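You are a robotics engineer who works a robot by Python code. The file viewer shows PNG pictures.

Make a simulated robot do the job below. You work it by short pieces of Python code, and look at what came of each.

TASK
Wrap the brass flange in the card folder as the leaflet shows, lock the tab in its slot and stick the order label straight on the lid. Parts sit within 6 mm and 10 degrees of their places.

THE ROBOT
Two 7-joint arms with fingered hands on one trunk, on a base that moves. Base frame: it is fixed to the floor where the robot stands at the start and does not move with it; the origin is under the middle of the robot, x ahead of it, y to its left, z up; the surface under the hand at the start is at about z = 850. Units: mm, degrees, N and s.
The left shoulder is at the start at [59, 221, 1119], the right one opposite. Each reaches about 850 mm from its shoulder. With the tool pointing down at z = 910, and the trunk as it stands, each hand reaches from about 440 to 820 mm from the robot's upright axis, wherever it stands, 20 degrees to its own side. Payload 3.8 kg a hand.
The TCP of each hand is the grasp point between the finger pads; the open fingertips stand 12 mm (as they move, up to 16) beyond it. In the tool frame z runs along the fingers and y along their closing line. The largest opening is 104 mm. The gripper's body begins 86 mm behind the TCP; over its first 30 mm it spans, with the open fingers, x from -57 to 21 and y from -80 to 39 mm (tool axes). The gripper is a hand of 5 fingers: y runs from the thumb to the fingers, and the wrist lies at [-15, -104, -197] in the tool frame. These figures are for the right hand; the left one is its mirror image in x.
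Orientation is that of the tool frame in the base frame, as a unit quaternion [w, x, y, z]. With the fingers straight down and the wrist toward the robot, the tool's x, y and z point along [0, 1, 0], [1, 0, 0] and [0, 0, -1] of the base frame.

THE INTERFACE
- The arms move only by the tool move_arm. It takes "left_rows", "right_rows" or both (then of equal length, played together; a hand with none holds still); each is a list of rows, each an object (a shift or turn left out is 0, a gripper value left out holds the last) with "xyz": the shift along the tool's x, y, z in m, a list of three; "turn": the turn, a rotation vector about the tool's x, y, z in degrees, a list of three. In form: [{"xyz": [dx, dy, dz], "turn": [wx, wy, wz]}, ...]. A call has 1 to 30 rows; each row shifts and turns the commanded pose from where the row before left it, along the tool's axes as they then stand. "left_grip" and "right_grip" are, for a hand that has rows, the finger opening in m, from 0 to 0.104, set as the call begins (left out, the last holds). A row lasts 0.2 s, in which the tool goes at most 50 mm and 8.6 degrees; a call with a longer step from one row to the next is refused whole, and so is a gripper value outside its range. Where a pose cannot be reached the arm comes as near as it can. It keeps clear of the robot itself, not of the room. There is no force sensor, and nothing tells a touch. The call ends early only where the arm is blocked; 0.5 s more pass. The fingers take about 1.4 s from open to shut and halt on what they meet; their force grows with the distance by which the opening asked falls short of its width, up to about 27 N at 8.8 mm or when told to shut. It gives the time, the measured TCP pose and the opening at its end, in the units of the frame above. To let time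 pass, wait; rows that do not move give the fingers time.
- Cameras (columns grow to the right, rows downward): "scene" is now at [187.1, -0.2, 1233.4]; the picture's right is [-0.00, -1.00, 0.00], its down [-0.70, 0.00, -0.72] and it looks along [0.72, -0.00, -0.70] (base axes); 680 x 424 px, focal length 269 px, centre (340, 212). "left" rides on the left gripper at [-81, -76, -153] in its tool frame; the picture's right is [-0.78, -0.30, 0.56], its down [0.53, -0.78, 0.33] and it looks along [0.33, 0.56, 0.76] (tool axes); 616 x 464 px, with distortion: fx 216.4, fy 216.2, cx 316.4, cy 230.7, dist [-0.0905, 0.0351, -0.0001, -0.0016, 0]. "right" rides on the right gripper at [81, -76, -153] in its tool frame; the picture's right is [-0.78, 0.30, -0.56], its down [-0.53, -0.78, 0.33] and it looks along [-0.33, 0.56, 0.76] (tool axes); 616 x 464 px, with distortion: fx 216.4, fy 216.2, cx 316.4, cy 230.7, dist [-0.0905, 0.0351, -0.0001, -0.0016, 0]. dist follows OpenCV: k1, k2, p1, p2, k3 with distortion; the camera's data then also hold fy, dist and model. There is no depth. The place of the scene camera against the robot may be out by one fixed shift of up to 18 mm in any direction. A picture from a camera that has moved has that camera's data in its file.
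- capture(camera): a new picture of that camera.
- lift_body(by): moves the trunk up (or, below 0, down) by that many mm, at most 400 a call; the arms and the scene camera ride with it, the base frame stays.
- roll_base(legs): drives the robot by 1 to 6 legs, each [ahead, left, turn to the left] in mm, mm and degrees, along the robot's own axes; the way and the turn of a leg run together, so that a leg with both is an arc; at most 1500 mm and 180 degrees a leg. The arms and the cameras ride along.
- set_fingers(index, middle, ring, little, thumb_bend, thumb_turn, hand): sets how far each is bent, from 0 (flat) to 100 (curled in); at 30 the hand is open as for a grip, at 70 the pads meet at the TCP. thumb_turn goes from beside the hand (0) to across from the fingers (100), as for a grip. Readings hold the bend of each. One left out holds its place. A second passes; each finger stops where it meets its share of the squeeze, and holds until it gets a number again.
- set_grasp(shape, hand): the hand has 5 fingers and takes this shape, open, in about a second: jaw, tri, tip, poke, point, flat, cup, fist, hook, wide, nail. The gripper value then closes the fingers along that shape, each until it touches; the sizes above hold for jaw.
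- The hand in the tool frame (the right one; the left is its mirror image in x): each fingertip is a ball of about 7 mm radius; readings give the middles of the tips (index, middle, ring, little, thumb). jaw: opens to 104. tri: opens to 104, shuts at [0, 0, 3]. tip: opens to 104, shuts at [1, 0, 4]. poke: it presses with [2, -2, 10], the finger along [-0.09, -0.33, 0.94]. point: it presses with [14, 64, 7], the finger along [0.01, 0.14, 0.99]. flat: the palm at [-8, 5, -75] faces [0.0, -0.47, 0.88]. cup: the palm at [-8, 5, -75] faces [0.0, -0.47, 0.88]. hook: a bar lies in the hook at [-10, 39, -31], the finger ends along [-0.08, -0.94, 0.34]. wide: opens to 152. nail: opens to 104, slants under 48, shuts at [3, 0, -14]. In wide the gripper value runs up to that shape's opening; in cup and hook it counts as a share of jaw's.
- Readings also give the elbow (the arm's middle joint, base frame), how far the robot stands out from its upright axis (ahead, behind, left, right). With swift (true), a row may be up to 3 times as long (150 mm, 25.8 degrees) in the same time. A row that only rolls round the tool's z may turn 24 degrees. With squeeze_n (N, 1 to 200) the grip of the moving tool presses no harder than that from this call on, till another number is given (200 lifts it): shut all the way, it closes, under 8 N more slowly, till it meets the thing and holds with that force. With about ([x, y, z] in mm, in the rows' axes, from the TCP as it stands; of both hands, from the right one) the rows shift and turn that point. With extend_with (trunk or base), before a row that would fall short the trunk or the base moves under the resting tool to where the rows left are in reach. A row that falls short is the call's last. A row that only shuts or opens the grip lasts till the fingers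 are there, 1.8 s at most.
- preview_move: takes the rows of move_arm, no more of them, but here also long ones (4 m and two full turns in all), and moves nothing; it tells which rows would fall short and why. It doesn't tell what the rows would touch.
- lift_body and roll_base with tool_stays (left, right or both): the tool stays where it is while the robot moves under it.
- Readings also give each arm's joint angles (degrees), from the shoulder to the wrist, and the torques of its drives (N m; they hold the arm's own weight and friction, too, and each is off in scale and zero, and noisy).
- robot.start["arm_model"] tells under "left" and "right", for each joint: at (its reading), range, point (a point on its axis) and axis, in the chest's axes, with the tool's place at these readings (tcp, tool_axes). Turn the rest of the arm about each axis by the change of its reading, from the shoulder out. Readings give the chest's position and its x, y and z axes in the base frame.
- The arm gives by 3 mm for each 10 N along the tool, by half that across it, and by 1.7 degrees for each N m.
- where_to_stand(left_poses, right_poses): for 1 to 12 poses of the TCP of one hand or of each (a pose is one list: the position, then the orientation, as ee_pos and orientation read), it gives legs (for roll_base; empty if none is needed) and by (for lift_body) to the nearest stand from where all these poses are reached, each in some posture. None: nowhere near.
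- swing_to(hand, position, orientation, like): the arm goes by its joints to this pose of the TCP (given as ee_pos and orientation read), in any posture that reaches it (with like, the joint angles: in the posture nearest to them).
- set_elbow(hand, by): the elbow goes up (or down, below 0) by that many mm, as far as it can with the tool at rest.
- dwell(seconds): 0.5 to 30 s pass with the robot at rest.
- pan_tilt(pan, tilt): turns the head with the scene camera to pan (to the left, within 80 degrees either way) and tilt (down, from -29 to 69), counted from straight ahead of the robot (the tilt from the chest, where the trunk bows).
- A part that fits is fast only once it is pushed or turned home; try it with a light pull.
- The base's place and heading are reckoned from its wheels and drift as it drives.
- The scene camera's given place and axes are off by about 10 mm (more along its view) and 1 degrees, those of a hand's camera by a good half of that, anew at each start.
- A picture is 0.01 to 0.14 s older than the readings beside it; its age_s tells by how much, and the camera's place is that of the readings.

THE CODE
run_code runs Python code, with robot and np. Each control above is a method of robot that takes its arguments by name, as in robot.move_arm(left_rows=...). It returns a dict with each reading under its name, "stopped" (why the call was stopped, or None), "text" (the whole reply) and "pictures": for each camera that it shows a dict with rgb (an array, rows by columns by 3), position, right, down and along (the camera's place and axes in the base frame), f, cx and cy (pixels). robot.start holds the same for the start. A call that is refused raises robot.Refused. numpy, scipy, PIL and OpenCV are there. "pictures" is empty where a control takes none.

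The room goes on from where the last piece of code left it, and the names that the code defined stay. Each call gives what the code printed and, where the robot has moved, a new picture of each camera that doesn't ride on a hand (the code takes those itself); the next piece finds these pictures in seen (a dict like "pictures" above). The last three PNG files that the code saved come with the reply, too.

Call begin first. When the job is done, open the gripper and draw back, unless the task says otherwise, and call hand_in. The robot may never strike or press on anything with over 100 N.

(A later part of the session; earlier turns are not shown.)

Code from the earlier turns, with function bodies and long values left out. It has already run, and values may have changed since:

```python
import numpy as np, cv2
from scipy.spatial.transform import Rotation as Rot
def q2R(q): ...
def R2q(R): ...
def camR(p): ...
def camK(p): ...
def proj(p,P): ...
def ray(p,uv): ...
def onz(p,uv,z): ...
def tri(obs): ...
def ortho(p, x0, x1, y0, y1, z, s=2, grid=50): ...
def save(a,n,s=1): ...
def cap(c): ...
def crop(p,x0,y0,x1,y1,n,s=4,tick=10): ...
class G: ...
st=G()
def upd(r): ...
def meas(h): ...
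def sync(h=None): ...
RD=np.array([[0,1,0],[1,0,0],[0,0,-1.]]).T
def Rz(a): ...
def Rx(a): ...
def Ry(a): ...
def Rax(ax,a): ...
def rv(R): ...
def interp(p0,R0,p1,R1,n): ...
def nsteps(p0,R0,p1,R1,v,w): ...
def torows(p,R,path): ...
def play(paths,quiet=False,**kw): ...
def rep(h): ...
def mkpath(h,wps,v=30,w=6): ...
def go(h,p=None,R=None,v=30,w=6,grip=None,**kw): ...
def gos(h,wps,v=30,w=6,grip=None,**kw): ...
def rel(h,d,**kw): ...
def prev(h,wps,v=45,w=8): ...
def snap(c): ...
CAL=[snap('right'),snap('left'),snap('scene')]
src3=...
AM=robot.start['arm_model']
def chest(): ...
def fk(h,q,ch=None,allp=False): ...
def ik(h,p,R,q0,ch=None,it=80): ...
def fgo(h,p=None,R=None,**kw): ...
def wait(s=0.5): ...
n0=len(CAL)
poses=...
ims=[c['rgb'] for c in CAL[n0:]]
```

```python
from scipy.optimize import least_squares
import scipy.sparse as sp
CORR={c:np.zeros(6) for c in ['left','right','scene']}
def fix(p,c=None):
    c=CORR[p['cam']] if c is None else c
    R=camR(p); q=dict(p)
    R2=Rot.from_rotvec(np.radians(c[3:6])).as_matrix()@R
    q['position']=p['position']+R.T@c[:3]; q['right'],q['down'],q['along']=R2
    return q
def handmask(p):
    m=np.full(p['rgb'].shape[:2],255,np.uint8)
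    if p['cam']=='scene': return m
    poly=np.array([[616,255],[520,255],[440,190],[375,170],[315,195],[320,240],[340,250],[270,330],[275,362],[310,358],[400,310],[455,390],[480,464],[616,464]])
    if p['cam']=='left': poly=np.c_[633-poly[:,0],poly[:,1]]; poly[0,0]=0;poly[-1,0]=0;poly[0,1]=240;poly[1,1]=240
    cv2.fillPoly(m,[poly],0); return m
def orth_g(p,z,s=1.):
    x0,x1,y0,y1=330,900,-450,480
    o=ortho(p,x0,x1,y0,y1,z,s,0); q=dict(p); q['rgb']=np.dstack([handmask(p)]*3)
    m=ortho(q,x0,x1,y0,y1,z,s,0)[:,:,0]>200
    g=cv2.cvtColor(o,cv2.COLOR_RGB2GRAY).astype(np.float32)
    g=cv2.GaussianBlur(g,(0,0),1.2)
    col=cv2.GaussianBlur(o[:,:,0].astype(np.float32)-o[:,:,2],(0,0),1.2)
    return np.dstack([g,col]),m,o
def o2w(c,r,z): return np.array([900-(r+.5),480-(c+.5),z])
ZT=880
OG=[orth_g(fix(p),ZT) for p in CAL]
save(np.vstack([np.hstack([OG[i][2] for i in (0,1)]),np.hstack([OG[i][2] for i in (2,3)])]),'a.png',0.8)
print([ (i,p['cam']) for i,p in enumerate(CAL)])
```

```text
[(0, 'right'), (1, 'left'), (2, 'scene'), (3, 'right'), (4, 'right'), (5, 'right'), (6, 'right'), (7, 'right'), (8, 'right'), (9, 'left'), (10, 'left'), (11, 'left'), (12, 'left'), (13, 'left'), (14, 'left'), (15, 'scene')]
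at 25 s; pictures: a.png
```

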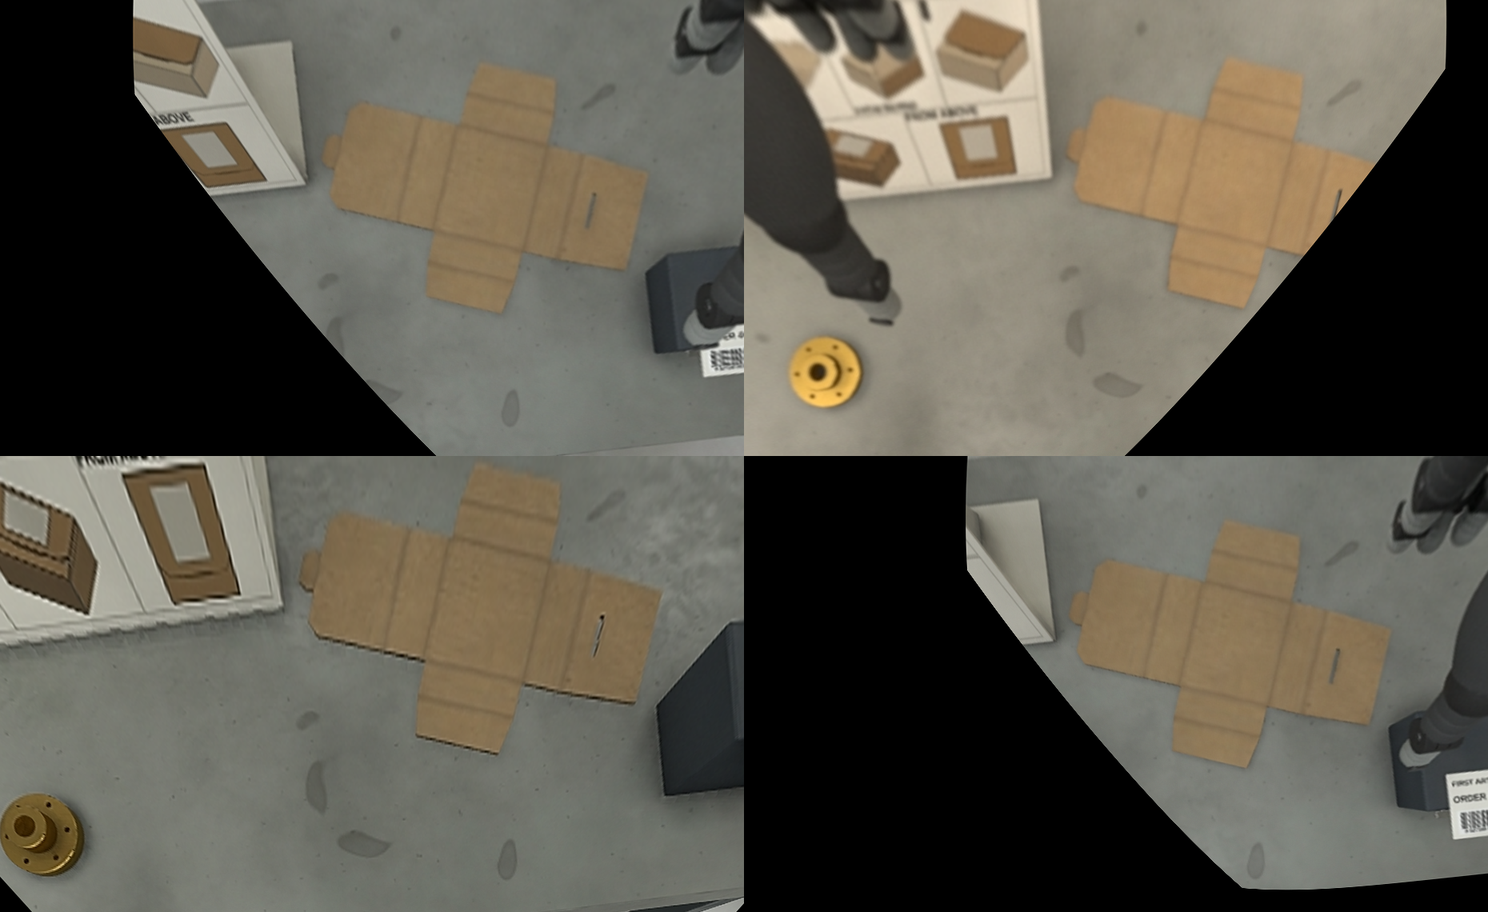

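```python
f0=[(478,63),(555,79),(462,125),(548,146),(647,172),(627,270),(522,252),(503,313),(426,295),(433,231),(333,202),(358,104),(591,210),(327,152),(599,96),(395,32),(328,281),(511,408)]
feats=[(0,o2w(x/.8,y/.8,ZT)) for x,y in f0]+[(1,o2w(331/.8,331/.8,ZT)),(1,o2w(372/.8,385/.8,ZT))]
feats=[(i,proj(fix(CAL[i]),P)[0]) for i,P in feats]   # ref view + pixel
def patch(p,P,half,s=1.5):
    o=ortho(p,P[0]-half,P[0]+half,P[1]-half,P[1]+half,P[2],s,0).astype(np.float32)
    q=dict(p); q['rgb']=np.dstack([handmask(p)]*3)
    m=ortho(q,P[0]-20,P[0]+20,P[1]-20,P[1]+20,P[2],.5,0).min()>200
    return o,m
def feat_img(o,card):
    g=(o[:,:,0]-o[:,:,2]) if card else o.mean(2)
    return cv2.GaussianBlur(g,(0,0),1.5)
def matchall(X,search,views):
    obs=[]
    for k,(i,uv) in enumerate(feats):
        card=k<14; h=16 if card else 30
        pr=fix(CAL[i]); Pr=onz(pr,uv,X[k][2])[0]
        T=feat_img(patch(pr,Pr,h)[0],card)
        for j in views:
            p=fix(CAL[j]); o,m=patch(p,X[k],h+search)
            if not m: continue
            res=cv2.matchTemplate(feat_img(o,card),T,cv2.TM_CCOEFF_NORMED)
            _,mx,_,(c,r)=cv2.minMaxLoc(res)
            if mx<0.88 or c in(0,res.shape[1]-1) or r in (0,res.shape[0]-1): continue
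            dc=.5*(res[r,c-1]-res[r,c+1])/(res[r,c-1]-2*res[r,c]+res[r,c+1]); dr=.5*(res[r-1,c]-res[r+1,c])/(res[r-1,c]-2*res[r,c]+res[r+1,c])
            P=X[k]+np.array([search-(r+dr)/1.5,search-(c+dc)/1.5,0])
            obs.append((k,j,proj(p,P)[0]))
    return obs
def BA(obs,X,cams):
    nc=len(cams); nv=len(CAL)
    def unpack(v):
        C={c:v[6*i:6*i+6] for i,c in enumerate(cams)}
        return C,v[6*nc:6*nc+3*len(X)].reshape(-1,3),v[6*nc+3*len(X):].reshape(-1,6)
    byv={j:[(k,uv) for k,jj,uv in obs if jj==j] for j in set(o[1] for o in obs)}
    def f(v):
        C,P,D=unpack(v); out=[]
        for j,l in byv.items():
            p=fix(CAL[j],C[CAL[j]['cam']]+D[j])
            out.append(((proj(p,P[[k for k,_ in l]])-np.array([u for _,u in l]))/0.4).ravel())
        for c in cams: out.append(C[c]/(np.array([20,20,20,1,1,1]) if c=='scene' else np.array([5,5,7,.6,.6,.6])))
        out.append((D/np.array([.3,.3,.3,.07,.07,.07])).ravel())
        out.append((P[14:,2]-P[14:,2].mean())/0.3)
        return np.concatenate(out)
    v0=np.r_[np.concatenate([CORR[c] for c in cams]),np.ravel(X),np.zeros(nv*6)]
    s=least_squares(f,v0,loss='soft_l1',max_nfev=25)
    C,P,D=unpack(s.x); CORR.update(C)
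    print(len(obs),'rms px',np.sqrt(np.mean(s.fun[:2*len(obs)]**2))*.4,{c:np.round(C[c],2).tolist() for c in C})
    return P
X=np.array([onz(fix(CAL[i]),uv,ZT)[0] for i,uv in feats])
hv=[j for j,p in enumerate(CAL) if p['cam']!='scene']
for srch in (22,8):
    obs=matchall(X,srch,hv); X=BA(obs,X,['left','right'])
print(X)
```

```text
191 rms px 0.511380773547346 {'left': [-10.45, 0.01, -25.23, 0.47, 0.74, -0.45], 'right': [13.21, -2.07, -17.33, 0.54, 0.02, -0.61]}
199 rms px 0.3977999009734734 {'left': [0.83, 6.19, -6.89, 0.51, 0.72, -0.33], 'right': [2.53, 3.36, 0.84, 0.55, -0.03, -0.51]}
[[ 839.  -123.8  854.4]
 [ 816.5 -224.9  854.2]
 [ 758.3 -101.4  853.7]
 [ 728.9 -214.5  853.5]
 [ 692.4 -344.4  854.3]
 [ 564.3 -316.8  854.2]
 [ 589.9 -178.6  853.8]
 [ 509.5 -152.6  853.9]
 [ 534.8  -51.   853.5]
 [ 619.3  -61.6  853.9]
 [ 659.    70.2  853.7]
 [ 787.3   35.3  854.3]
 [ 643.3 -270.1  853.6]
 [ 724.8   77.3  853.9]
 [ 796.3 -283.5  850.3]
 [ 885.1  -13.9  850.3]
 [ 555.9   80.3  850.3]
 [ 384.2 -161.7  850.3]
 [ 479.6   72.6  850.2]
 [ 407.2   16.6  850.3]]
at 25 s; pictures: none, as the robot has not moved
```

```python
for srch in (6,):
    obs=matchall(X,srch,hv); X=BA(obs,X,['left','right'])
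# initial scene fit
man={0:(476,464-456),1:(561,483-456),4:(661,591-456),5:(636,701-456),7:(499,753-456),8:(416,735-456),14:(607,505-456),16:(308,720-456),17:(507,859-456),18:(316,785-456),19:(363,843-456)}
S=CAL[2]; uvs={k:proj(S,o2w(x/.8,y/.8,880))[0] for k,(x,y) in man.items()}
s=least_squares(lambda c:np.r_[np.concatenate([proj(fix(S,c),X[k])[0]-u for k,u in uvs.items()]),c/np.array([30,30,30,2,2,2])],np.zeros(6))
print(s.x,s.fun); CORR['scene']=s.x
for srch in (8,5):
    obs=matchall(X,srch,range(len(CAL))); X=BA(obs,X,['left','right','scene'])
print(X)
for n,j in [('a',15),('b',4),('c',9)]:
    save(ortho(fix(CAL[j]),480,870,-380,130,853,2.6),n+'.png')
```

```text
198 rms px 0.35087756425941863 {'left': [0.71, 6.2, -6.91, 0.5, 0.72, -0.32], 'right': [2.51, 3.56, 0.89, 0.53, -0.03, -0.54]}
[ 7.7 14.9 19.5  1.8 -0.5 -0.9] [-0.7  0.1 -0.3 -0.  -0.2 -0.2  0.6  0.6  0.5 -0.1 -0.1 -0.7  0.2  0.1  0.3  0.4 -0.5  0.   0.3 -0.3 -0.3  0.1  0.3  0.5  0.6  0.9 -0.2 -0.5]
236 rms px 0.3527775612855868 {'left': [0.09, 5.8, -7.75, 0.51, 0.73, -0.32], 'right': [3.12, 3.05, -0.09, 0.53, -0.03, -0.52], 'scene': [4.63, 14.37, 22.7, 1.78, -0.85, -0.91]}
235 rms px 0.2081479106116648 {'left': [0.14, 5.86, -7.92, 0.5, 0.74, -0.3], 'right': [3.03, 3.02, -0.09, 0.53, -0.07, -0.53], 'scene': [4.55, 14.42, 22.68, 1.76, -0.86, -0.91]}
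[[ 839.4 -123.9  855.8]
 [ 816.9 -224.9  855.6]
 [ 758.7 -101.4  855. ]
 [ 729.1 -214.4  854.9]
 [ 692.6 -344.3  855.8]
 [ 564.5 -316.9  855.2]
 [ 590.1 -178.6  855. ]
 [ 509.8 -152.6  854.7]
 [ 535.   -51.   854.7]
 [ 619.6  -61.6  855.1]
 [ 659.4   70.5  854.7]
 [ 787.9   35.4  855.4]
 [ 644.3 -270.5  854.4]
 [ 725.2   77.5  854.9]
 [ 796.3 -283.3  851.9]
 [ 885.3  -13.9  851.9]
 [ 556.1   80.3  851.9]
 [ 384.5 -161.7  851.9]
 [ 479.3   72.5  851.9]
 [ 407.3   16.7  852. ]]
at 25 s; pictures: a.png, b.png, c.png
```

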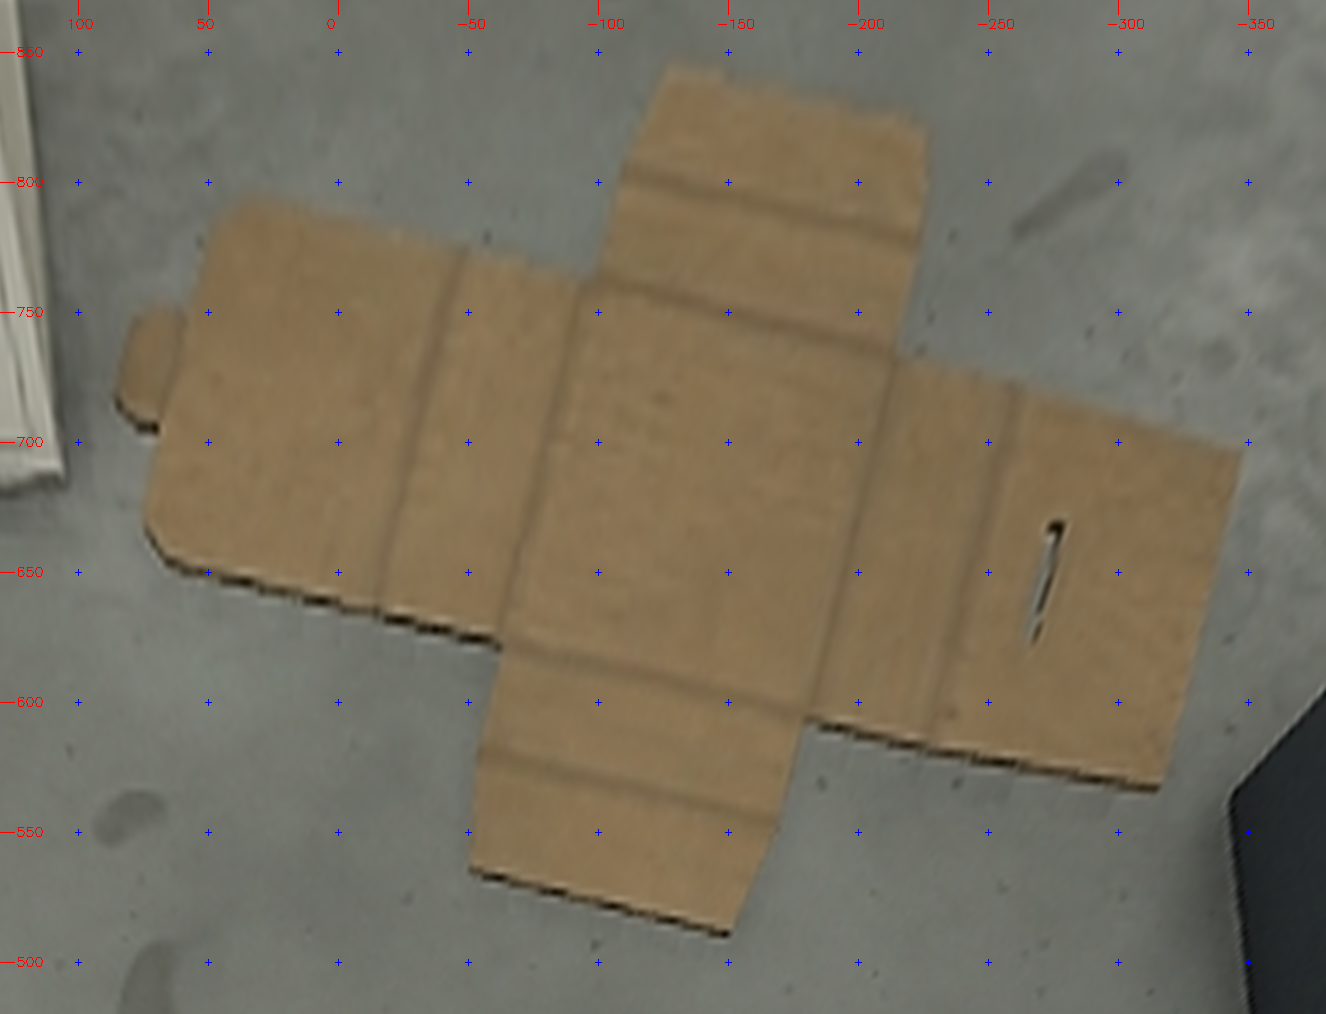

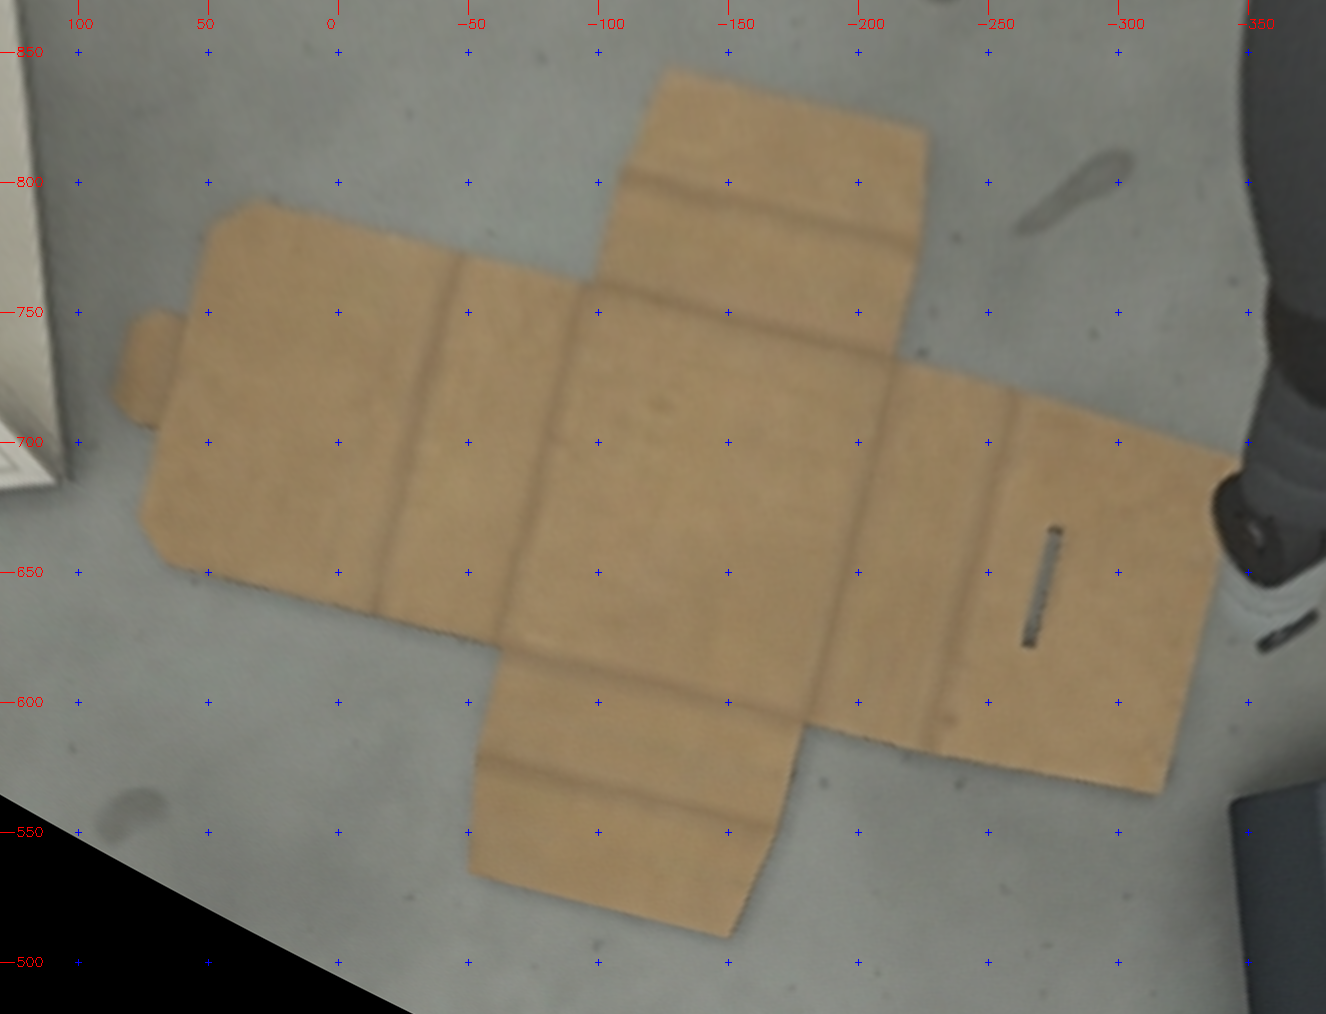

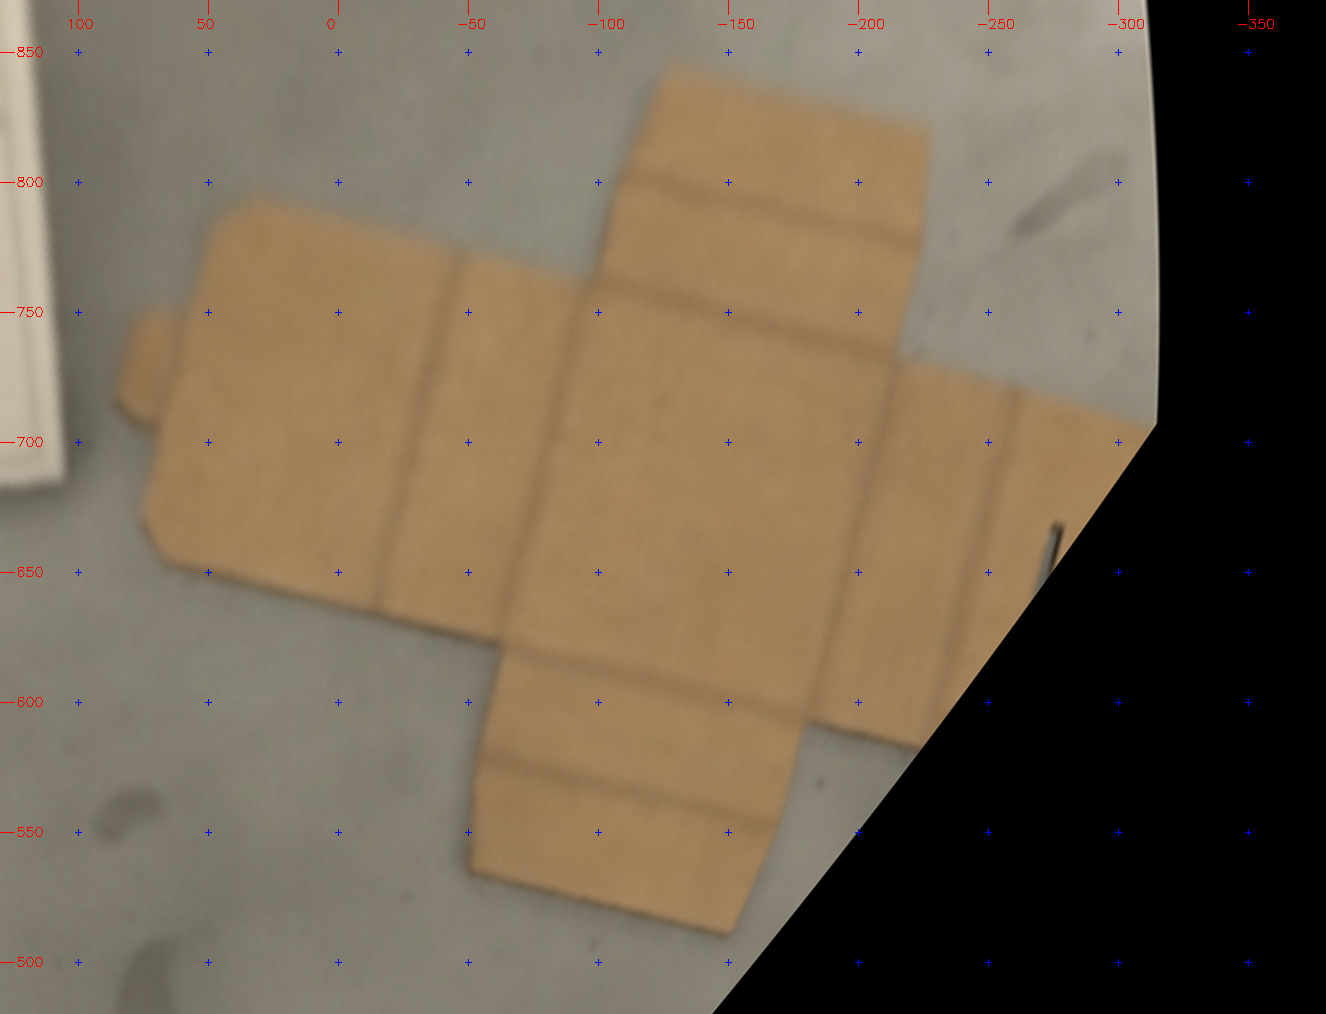

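```python
def shot(c): return fix(snap(c))
FS=fix(CAL[15]); FL=fix(CAL[14]); FL0=fix(CAL[1]); FL9=fix(CAL[9]); FR5=fix(CAL[5])
print('TR',tri([(fix(CAL[2]),(267,4.5)),(FL0,(307.5,112.5)),(FL9,(266,62))]))
print('BR',tri([(fix(CAL[2]),(285,164)),(FL0,(395,217.5)),(FL9,(372,187))]))
print('BL',onz(fix(CAL[2]),(80,179),852))
print('TL',tri([(fix(CAL[2]),(23.5,9.5)),(FL9,(138,217))]))
print(prev('left',[([520,300,1000],Rz(15)@RD)]))
```

```text
TR (array([ 828.5,  119.9, 1115.2]), [1.8886304837213503, 0.9322934061836027, 1.1938900424055205])
BR (array([682.4, 105.3, 856.7]), [0.4782872783835334, 0.10706690633323906, 0.4309990196910635])
BL [[646.3 527.8 852. ]]
TL (array([ 808.2,  556.9, 1116.1]), [4.081586083279761, 4.081586083280108])
every row is in reach
left fingertips at the last pose, as now bent (base frame): [[580.0, 309.0, 998.0], [577.0, 326.0, 997.0], [573.0, 343.0, 1001.0], [566.0, 356.0, 1020.0], [465.0, 285.0, 999.0]]
at 25 s; pictures: scene
```

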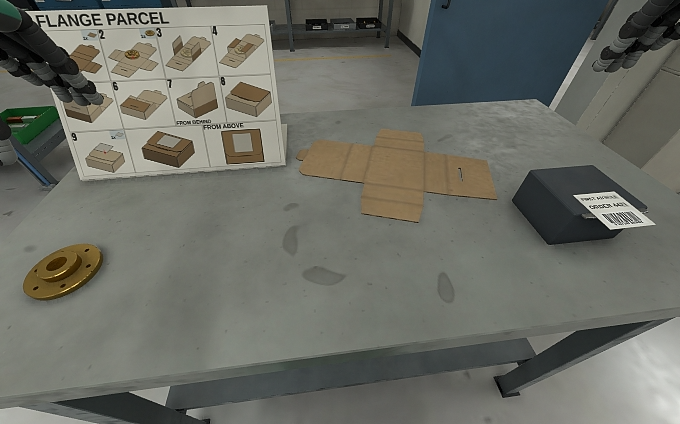

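```python
LBR=np.array([682.4,105.3,856.7]); le=np.array([-36.1,422.5,0]); le/=np.linalg.norm(le)
lu=np.array([828.5,119.9,1115.2])-LBR; lu-=le*(lu@le); print(np.linalg.norm(lu)); lu/=np.linalg.norm(lu)
def plane_view(p,O,ex,ey,w,h,s):
    A,B=np.meshgrid((np.arange(int(w*s))+.5)/s,(np.arange(int(h*s))+.5)/s)
    uv=proj(p,O+A.reshape(-1,1)*ex+B.reshape(-1,1)*ey).astype(np.float32)
    return cv2.remap(p['rgb'],uv[:,0].reshape(A.shape),uv[:,1].reshape(A.shape),cv2.INTER_CUBIC)
fgo('left',[610,330,990],Rz(20)@RD); wait()
LF1=shot('left')
save(plane_view(LF1,LBR+le*430+lu*305,-le,-lu,440,310,3.3),'a.png')
fgo('left',[620,450,1030],Rz(20)@RD); wait()
LF2=shot('left')
save(plane_view(LF2,LBR+le*430+lu*305,-le,-lu,440,310,3.3),'b.png')
```

```text
297.2813014816673
left at [611.8 330.2 991.7] err [1.8 0.2 1.7] rot [-0.  0. -0.] gap 103.6 j [ 82  58 -55  95  53 -86  49]
left at [ 620.8  452.4 1029.8] err [ 0.8  2.4 -0.2] rot [-0.1 -0.1 -0.2] gap 103.6 j [ 86  62 -52  80  59 -82  30]
at 29 s; pictures: scene, a.png, b.png
```

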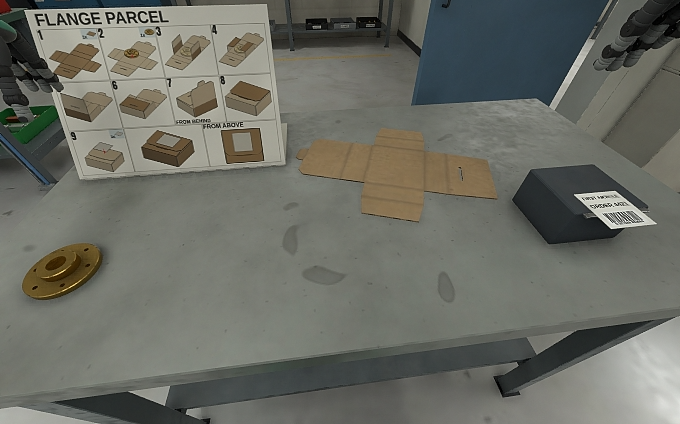

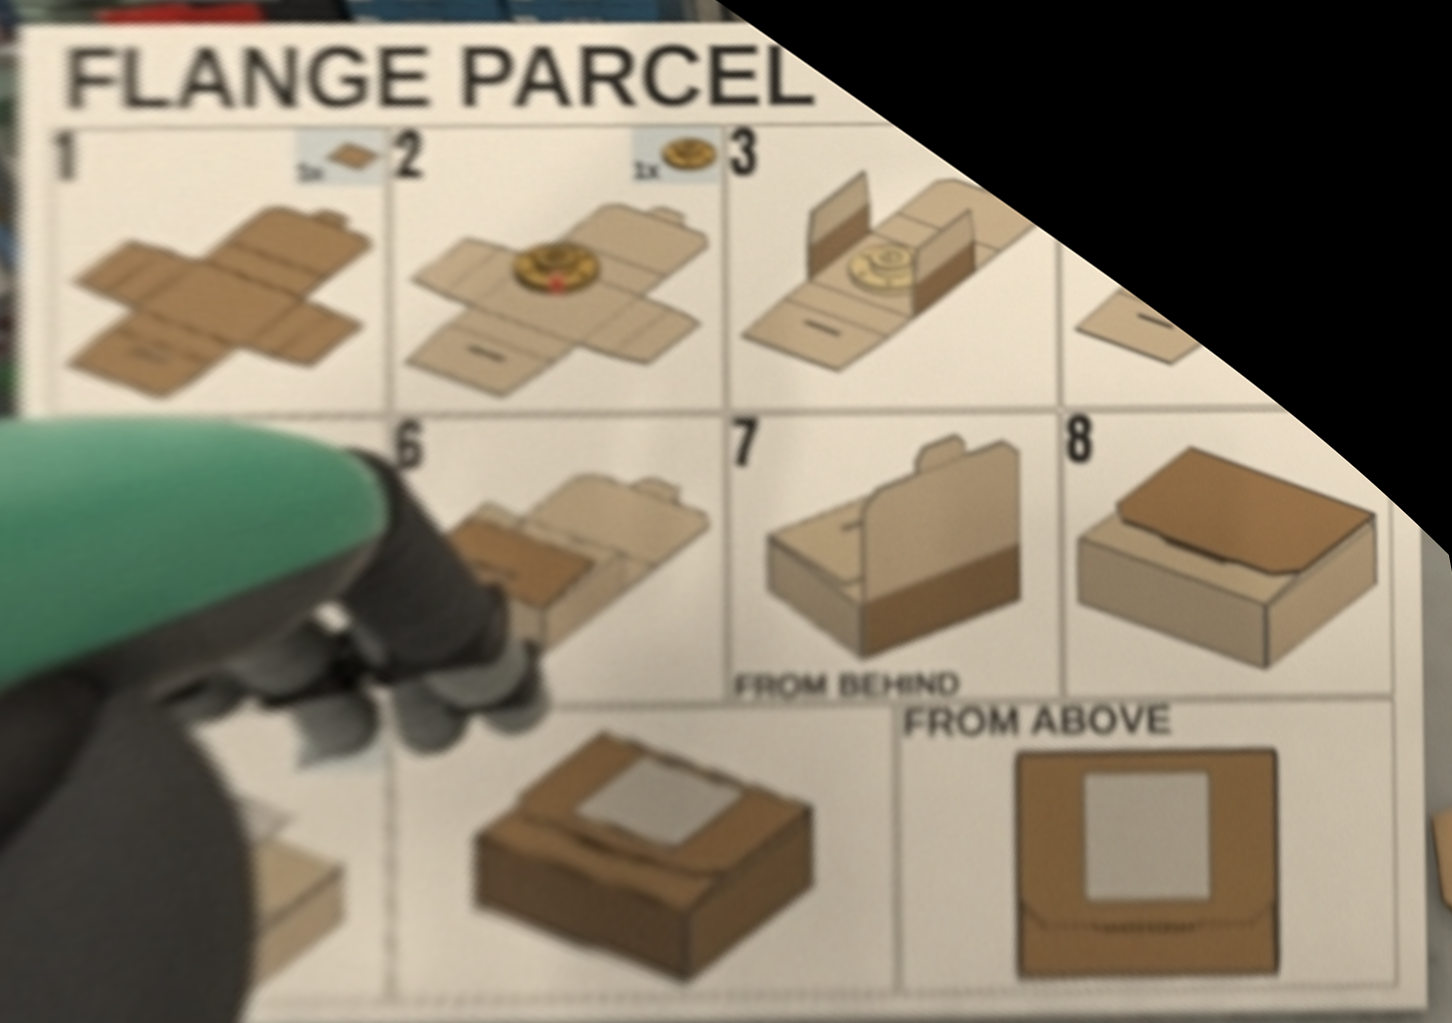

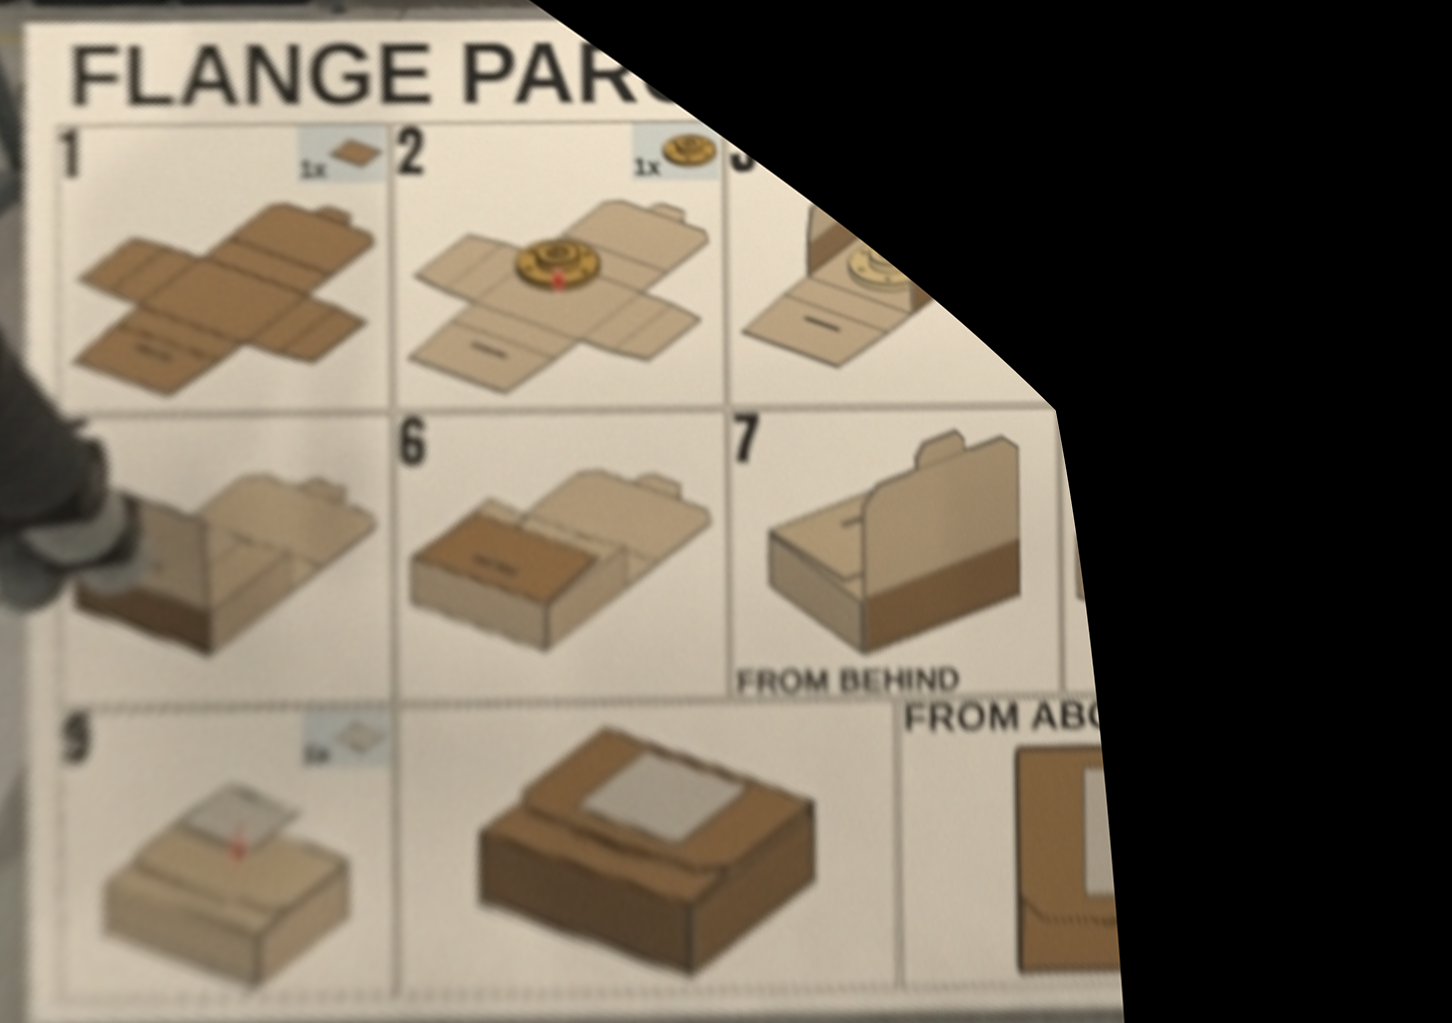

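```python
crop(CAL[3],250,330,370,440,'a.png',8)
crop(CAL[15],500,150,670,255,'b.png',7)
crop(CAL[6],320,320,430,450,'c.png',8)
```

```text
at 29 s; pictures: a.png, b.png, c.png
```

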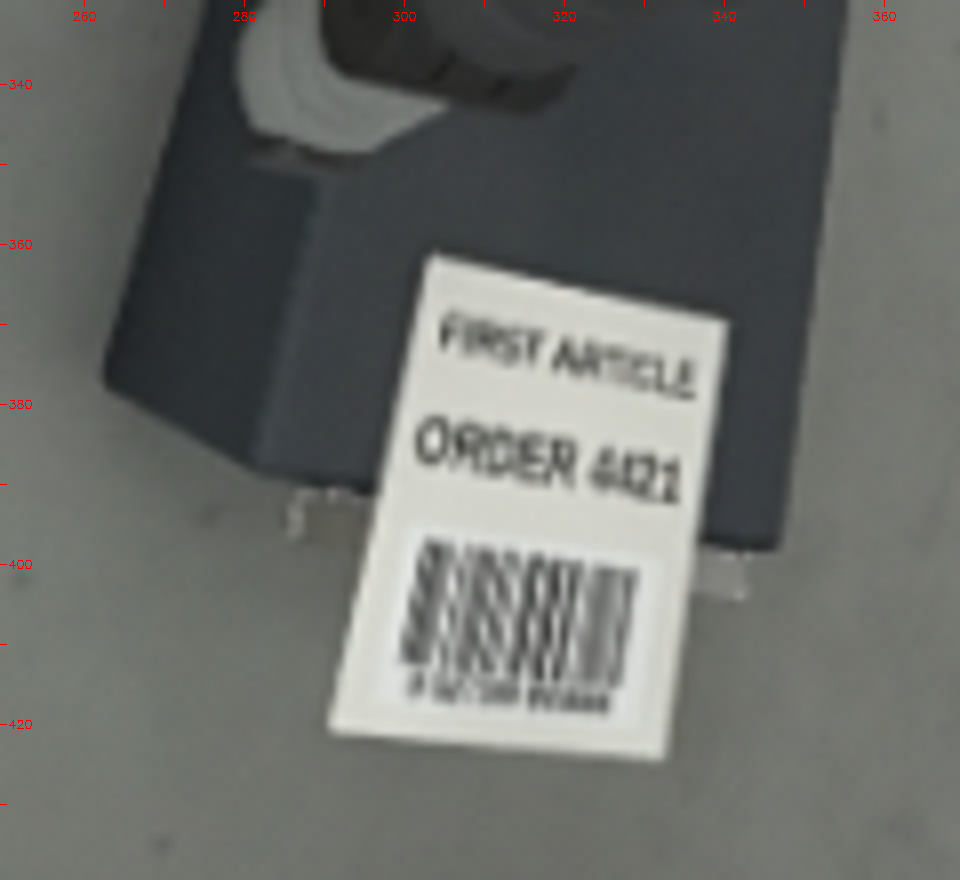

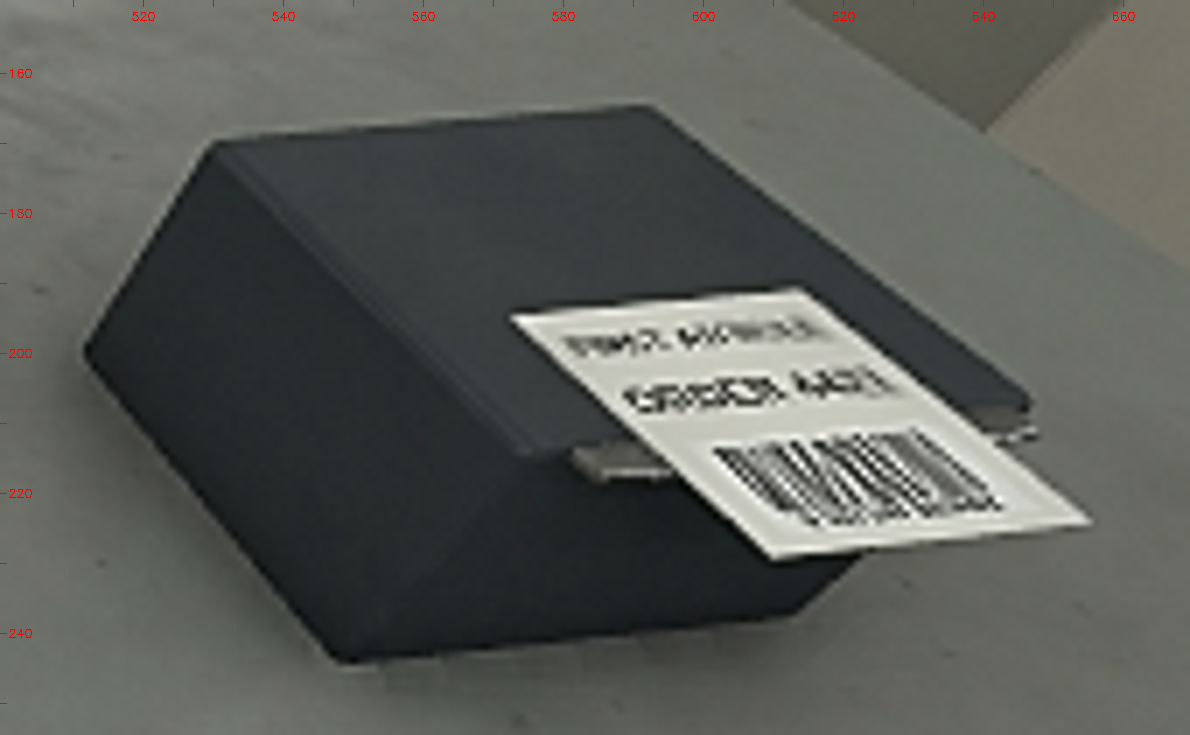

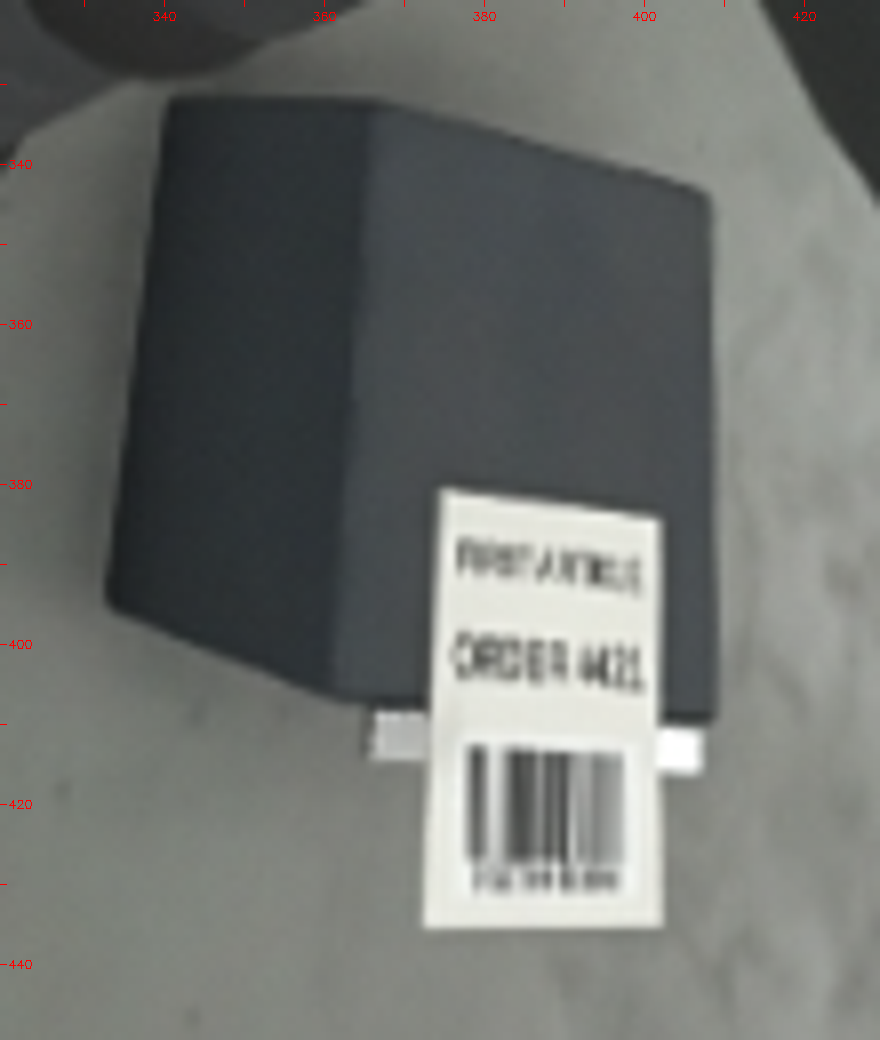

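```python
A,B,C=fix(CAL[3]),fix(CAL[15]),fix(CAL[6])
def cp(x0,y0,s,x,y): return (x0+x/s-.5,y0+y/s-.5)
LAB=[]
for a,b,c in [((427,253),(509,316),(440,487)),((730,321),(802,288),(663,519)),((667,761),(1094,522),(664,928)),((327,731),(771,561),(422,928))]:
    P,e=tri([(A,cp(250,330,8,*a)),(B,cp(500,150,7,*b)),(C,cp(320,320,8,*c))]); LAB.append(P); print(P,np.round(e,1))
LAB=np.array(LAB); print(np.linalg.norm(LAB-np.roll(LAB,1,0),axis=1))
print('plate',tri([(A,cp(250,330,8,290,540)),(B,cp(500,150,7,597,480)),(C,cp(320,320,8,368,759))]))
print('topcorner',tri([(A,cp(250,330,8,258,470)),(B,cp(500,150,7,528,458)),(C,cp(320,320,8,335,700))]))
print('farcorner',tri([(B,cp(500,150,7,215,145)),(C,cp(320,320,8,372,102))]))
print(onz(B,[cp(500,150,7,85,355),cp(500,150,7,340,665),cp(500,150,7,795,615)],851))
fgo('left',[470,470,1020],Rz(0)@RD); wait()
F1=shot('left'); 
save(F1['rgb'],'a.png',2)
crop(CAL[15],10,230,120,310,'b.png',9)
```

```text
[ 494.6 -371.   928.3] [0.3 0.3 0.3]
[ 501.7 -442.2  929.1] [0.2 0.3 0.5]
[ 431.4 -449.1  929.1] [0.2 0.5 0.3]
[ 424.1 -379.3  927.7] [0.3 0.3 0.6]
[71.  71.6 70.7 70.2]
plate (array([ 447.3, -362. ,  926.2]), [0.5423934627521475, 0.7285840607807453, 0.21514785125685704])
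topcorner (array([ 455.1, -353.1,  924.7]), [0.31478996171109597, 0.36427719038420403, 0.05504332723110666])
farcorner (array([ 563.2, -342.6,  923.4]), [1.0100079150167707, 1.010007915017068])
[[ 564.7 -345.3  851. ]
 [ 457.5 -355.7  851. ]
 [ 469.9 -474.4  851. ]]
left at [ 468.   468.5 1022. ] err [-2.  -1.5  2. ] rot [ 0.2 -0.2  0.3] gap 103.6 j [ 73 100 -50 108  91 -65  12]
at 32 s; pictures: scene, a.png, b.png
```

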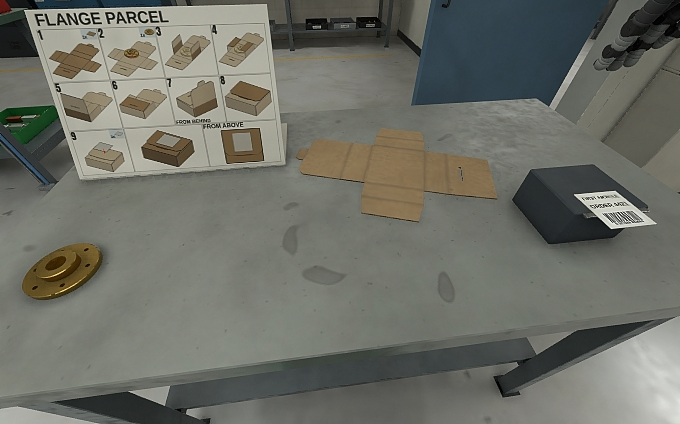

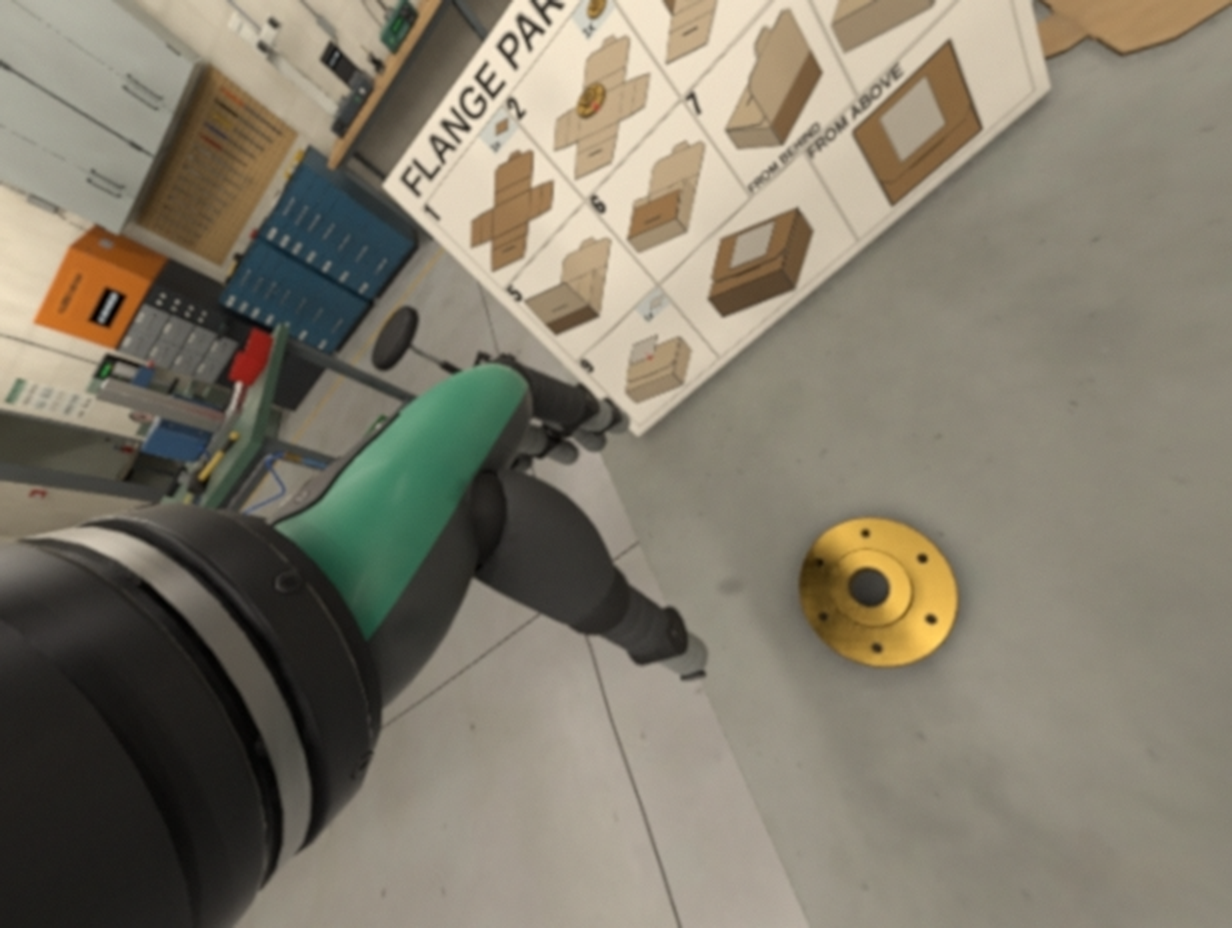

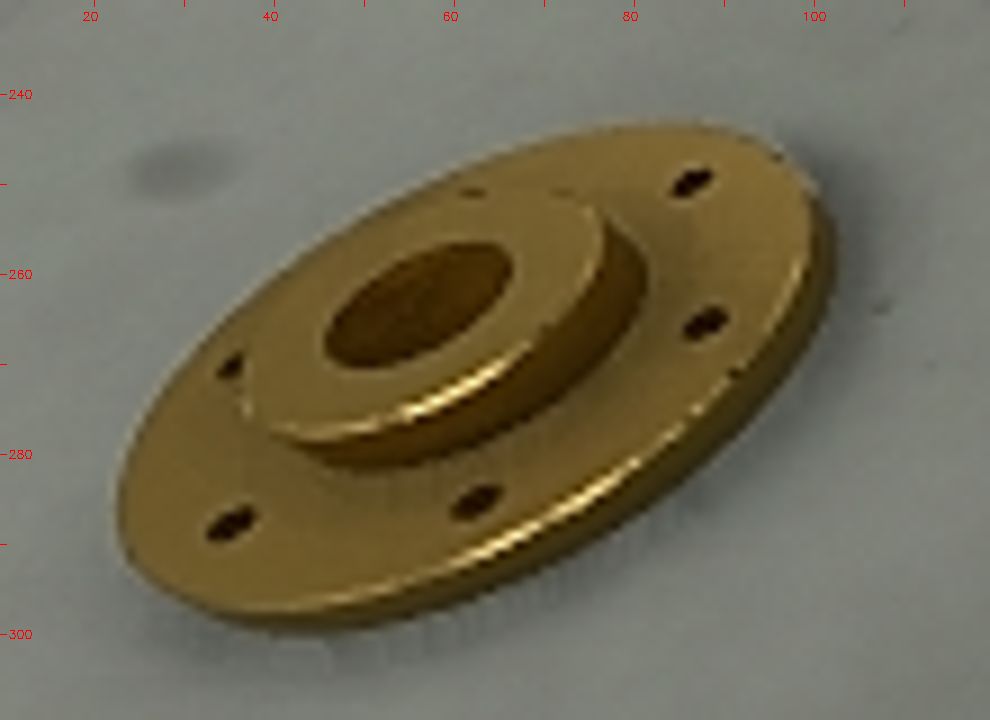

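```python
print('hub',tri([(B,cp(10,230,9,419,304)),(F1,(868.5/2-.25,586.5/2-.25))]))
H=[]
for a,b in [((692,182),(922,558)),((705,323),(931,619)),((477,501),(877,648)),((231,524),(823,616))]:
    P,e=tri([(B,cp(10,230,9,*a)),(F1,(b[0]/2-.25,b[1]/2-.25))]); print(P,np.round(e,1)); H.append(P)
print((H[0]+H[3])/2)
save(np.hstack([ortho(F1,370,490,340,460,z,5,10) for z in (859,872)]),'a.png')
save(np.hstack([ortho(B,370,490,340,460,z,5,10) for z in (859,872)]),'b.png')
o=plane_view(LF2,LBR+le*300+lu*250,-le,-lu,60,45,14); o2=plane_view(LF1,LBR+le*300+lu*250,-le,-lu,60,45,14)
save(np.hstack([o,o2]),'c.png')
```

```text
hub (array([423.5, 406. , 873.7]), [0.1564480901492684, 0.1564480901492466])
[431.  367.5 884.3] [8.2 8.2]
[409.3 376.3 864.1] [17.9 17.9]
[400.2 419.1 836.5] [10. 10.]
[414.8 449.9 835.8] [9.6 9.6]
[422.9 408.7 860. ]
at 32 s; pictures: a.png, b.png, c.png
```

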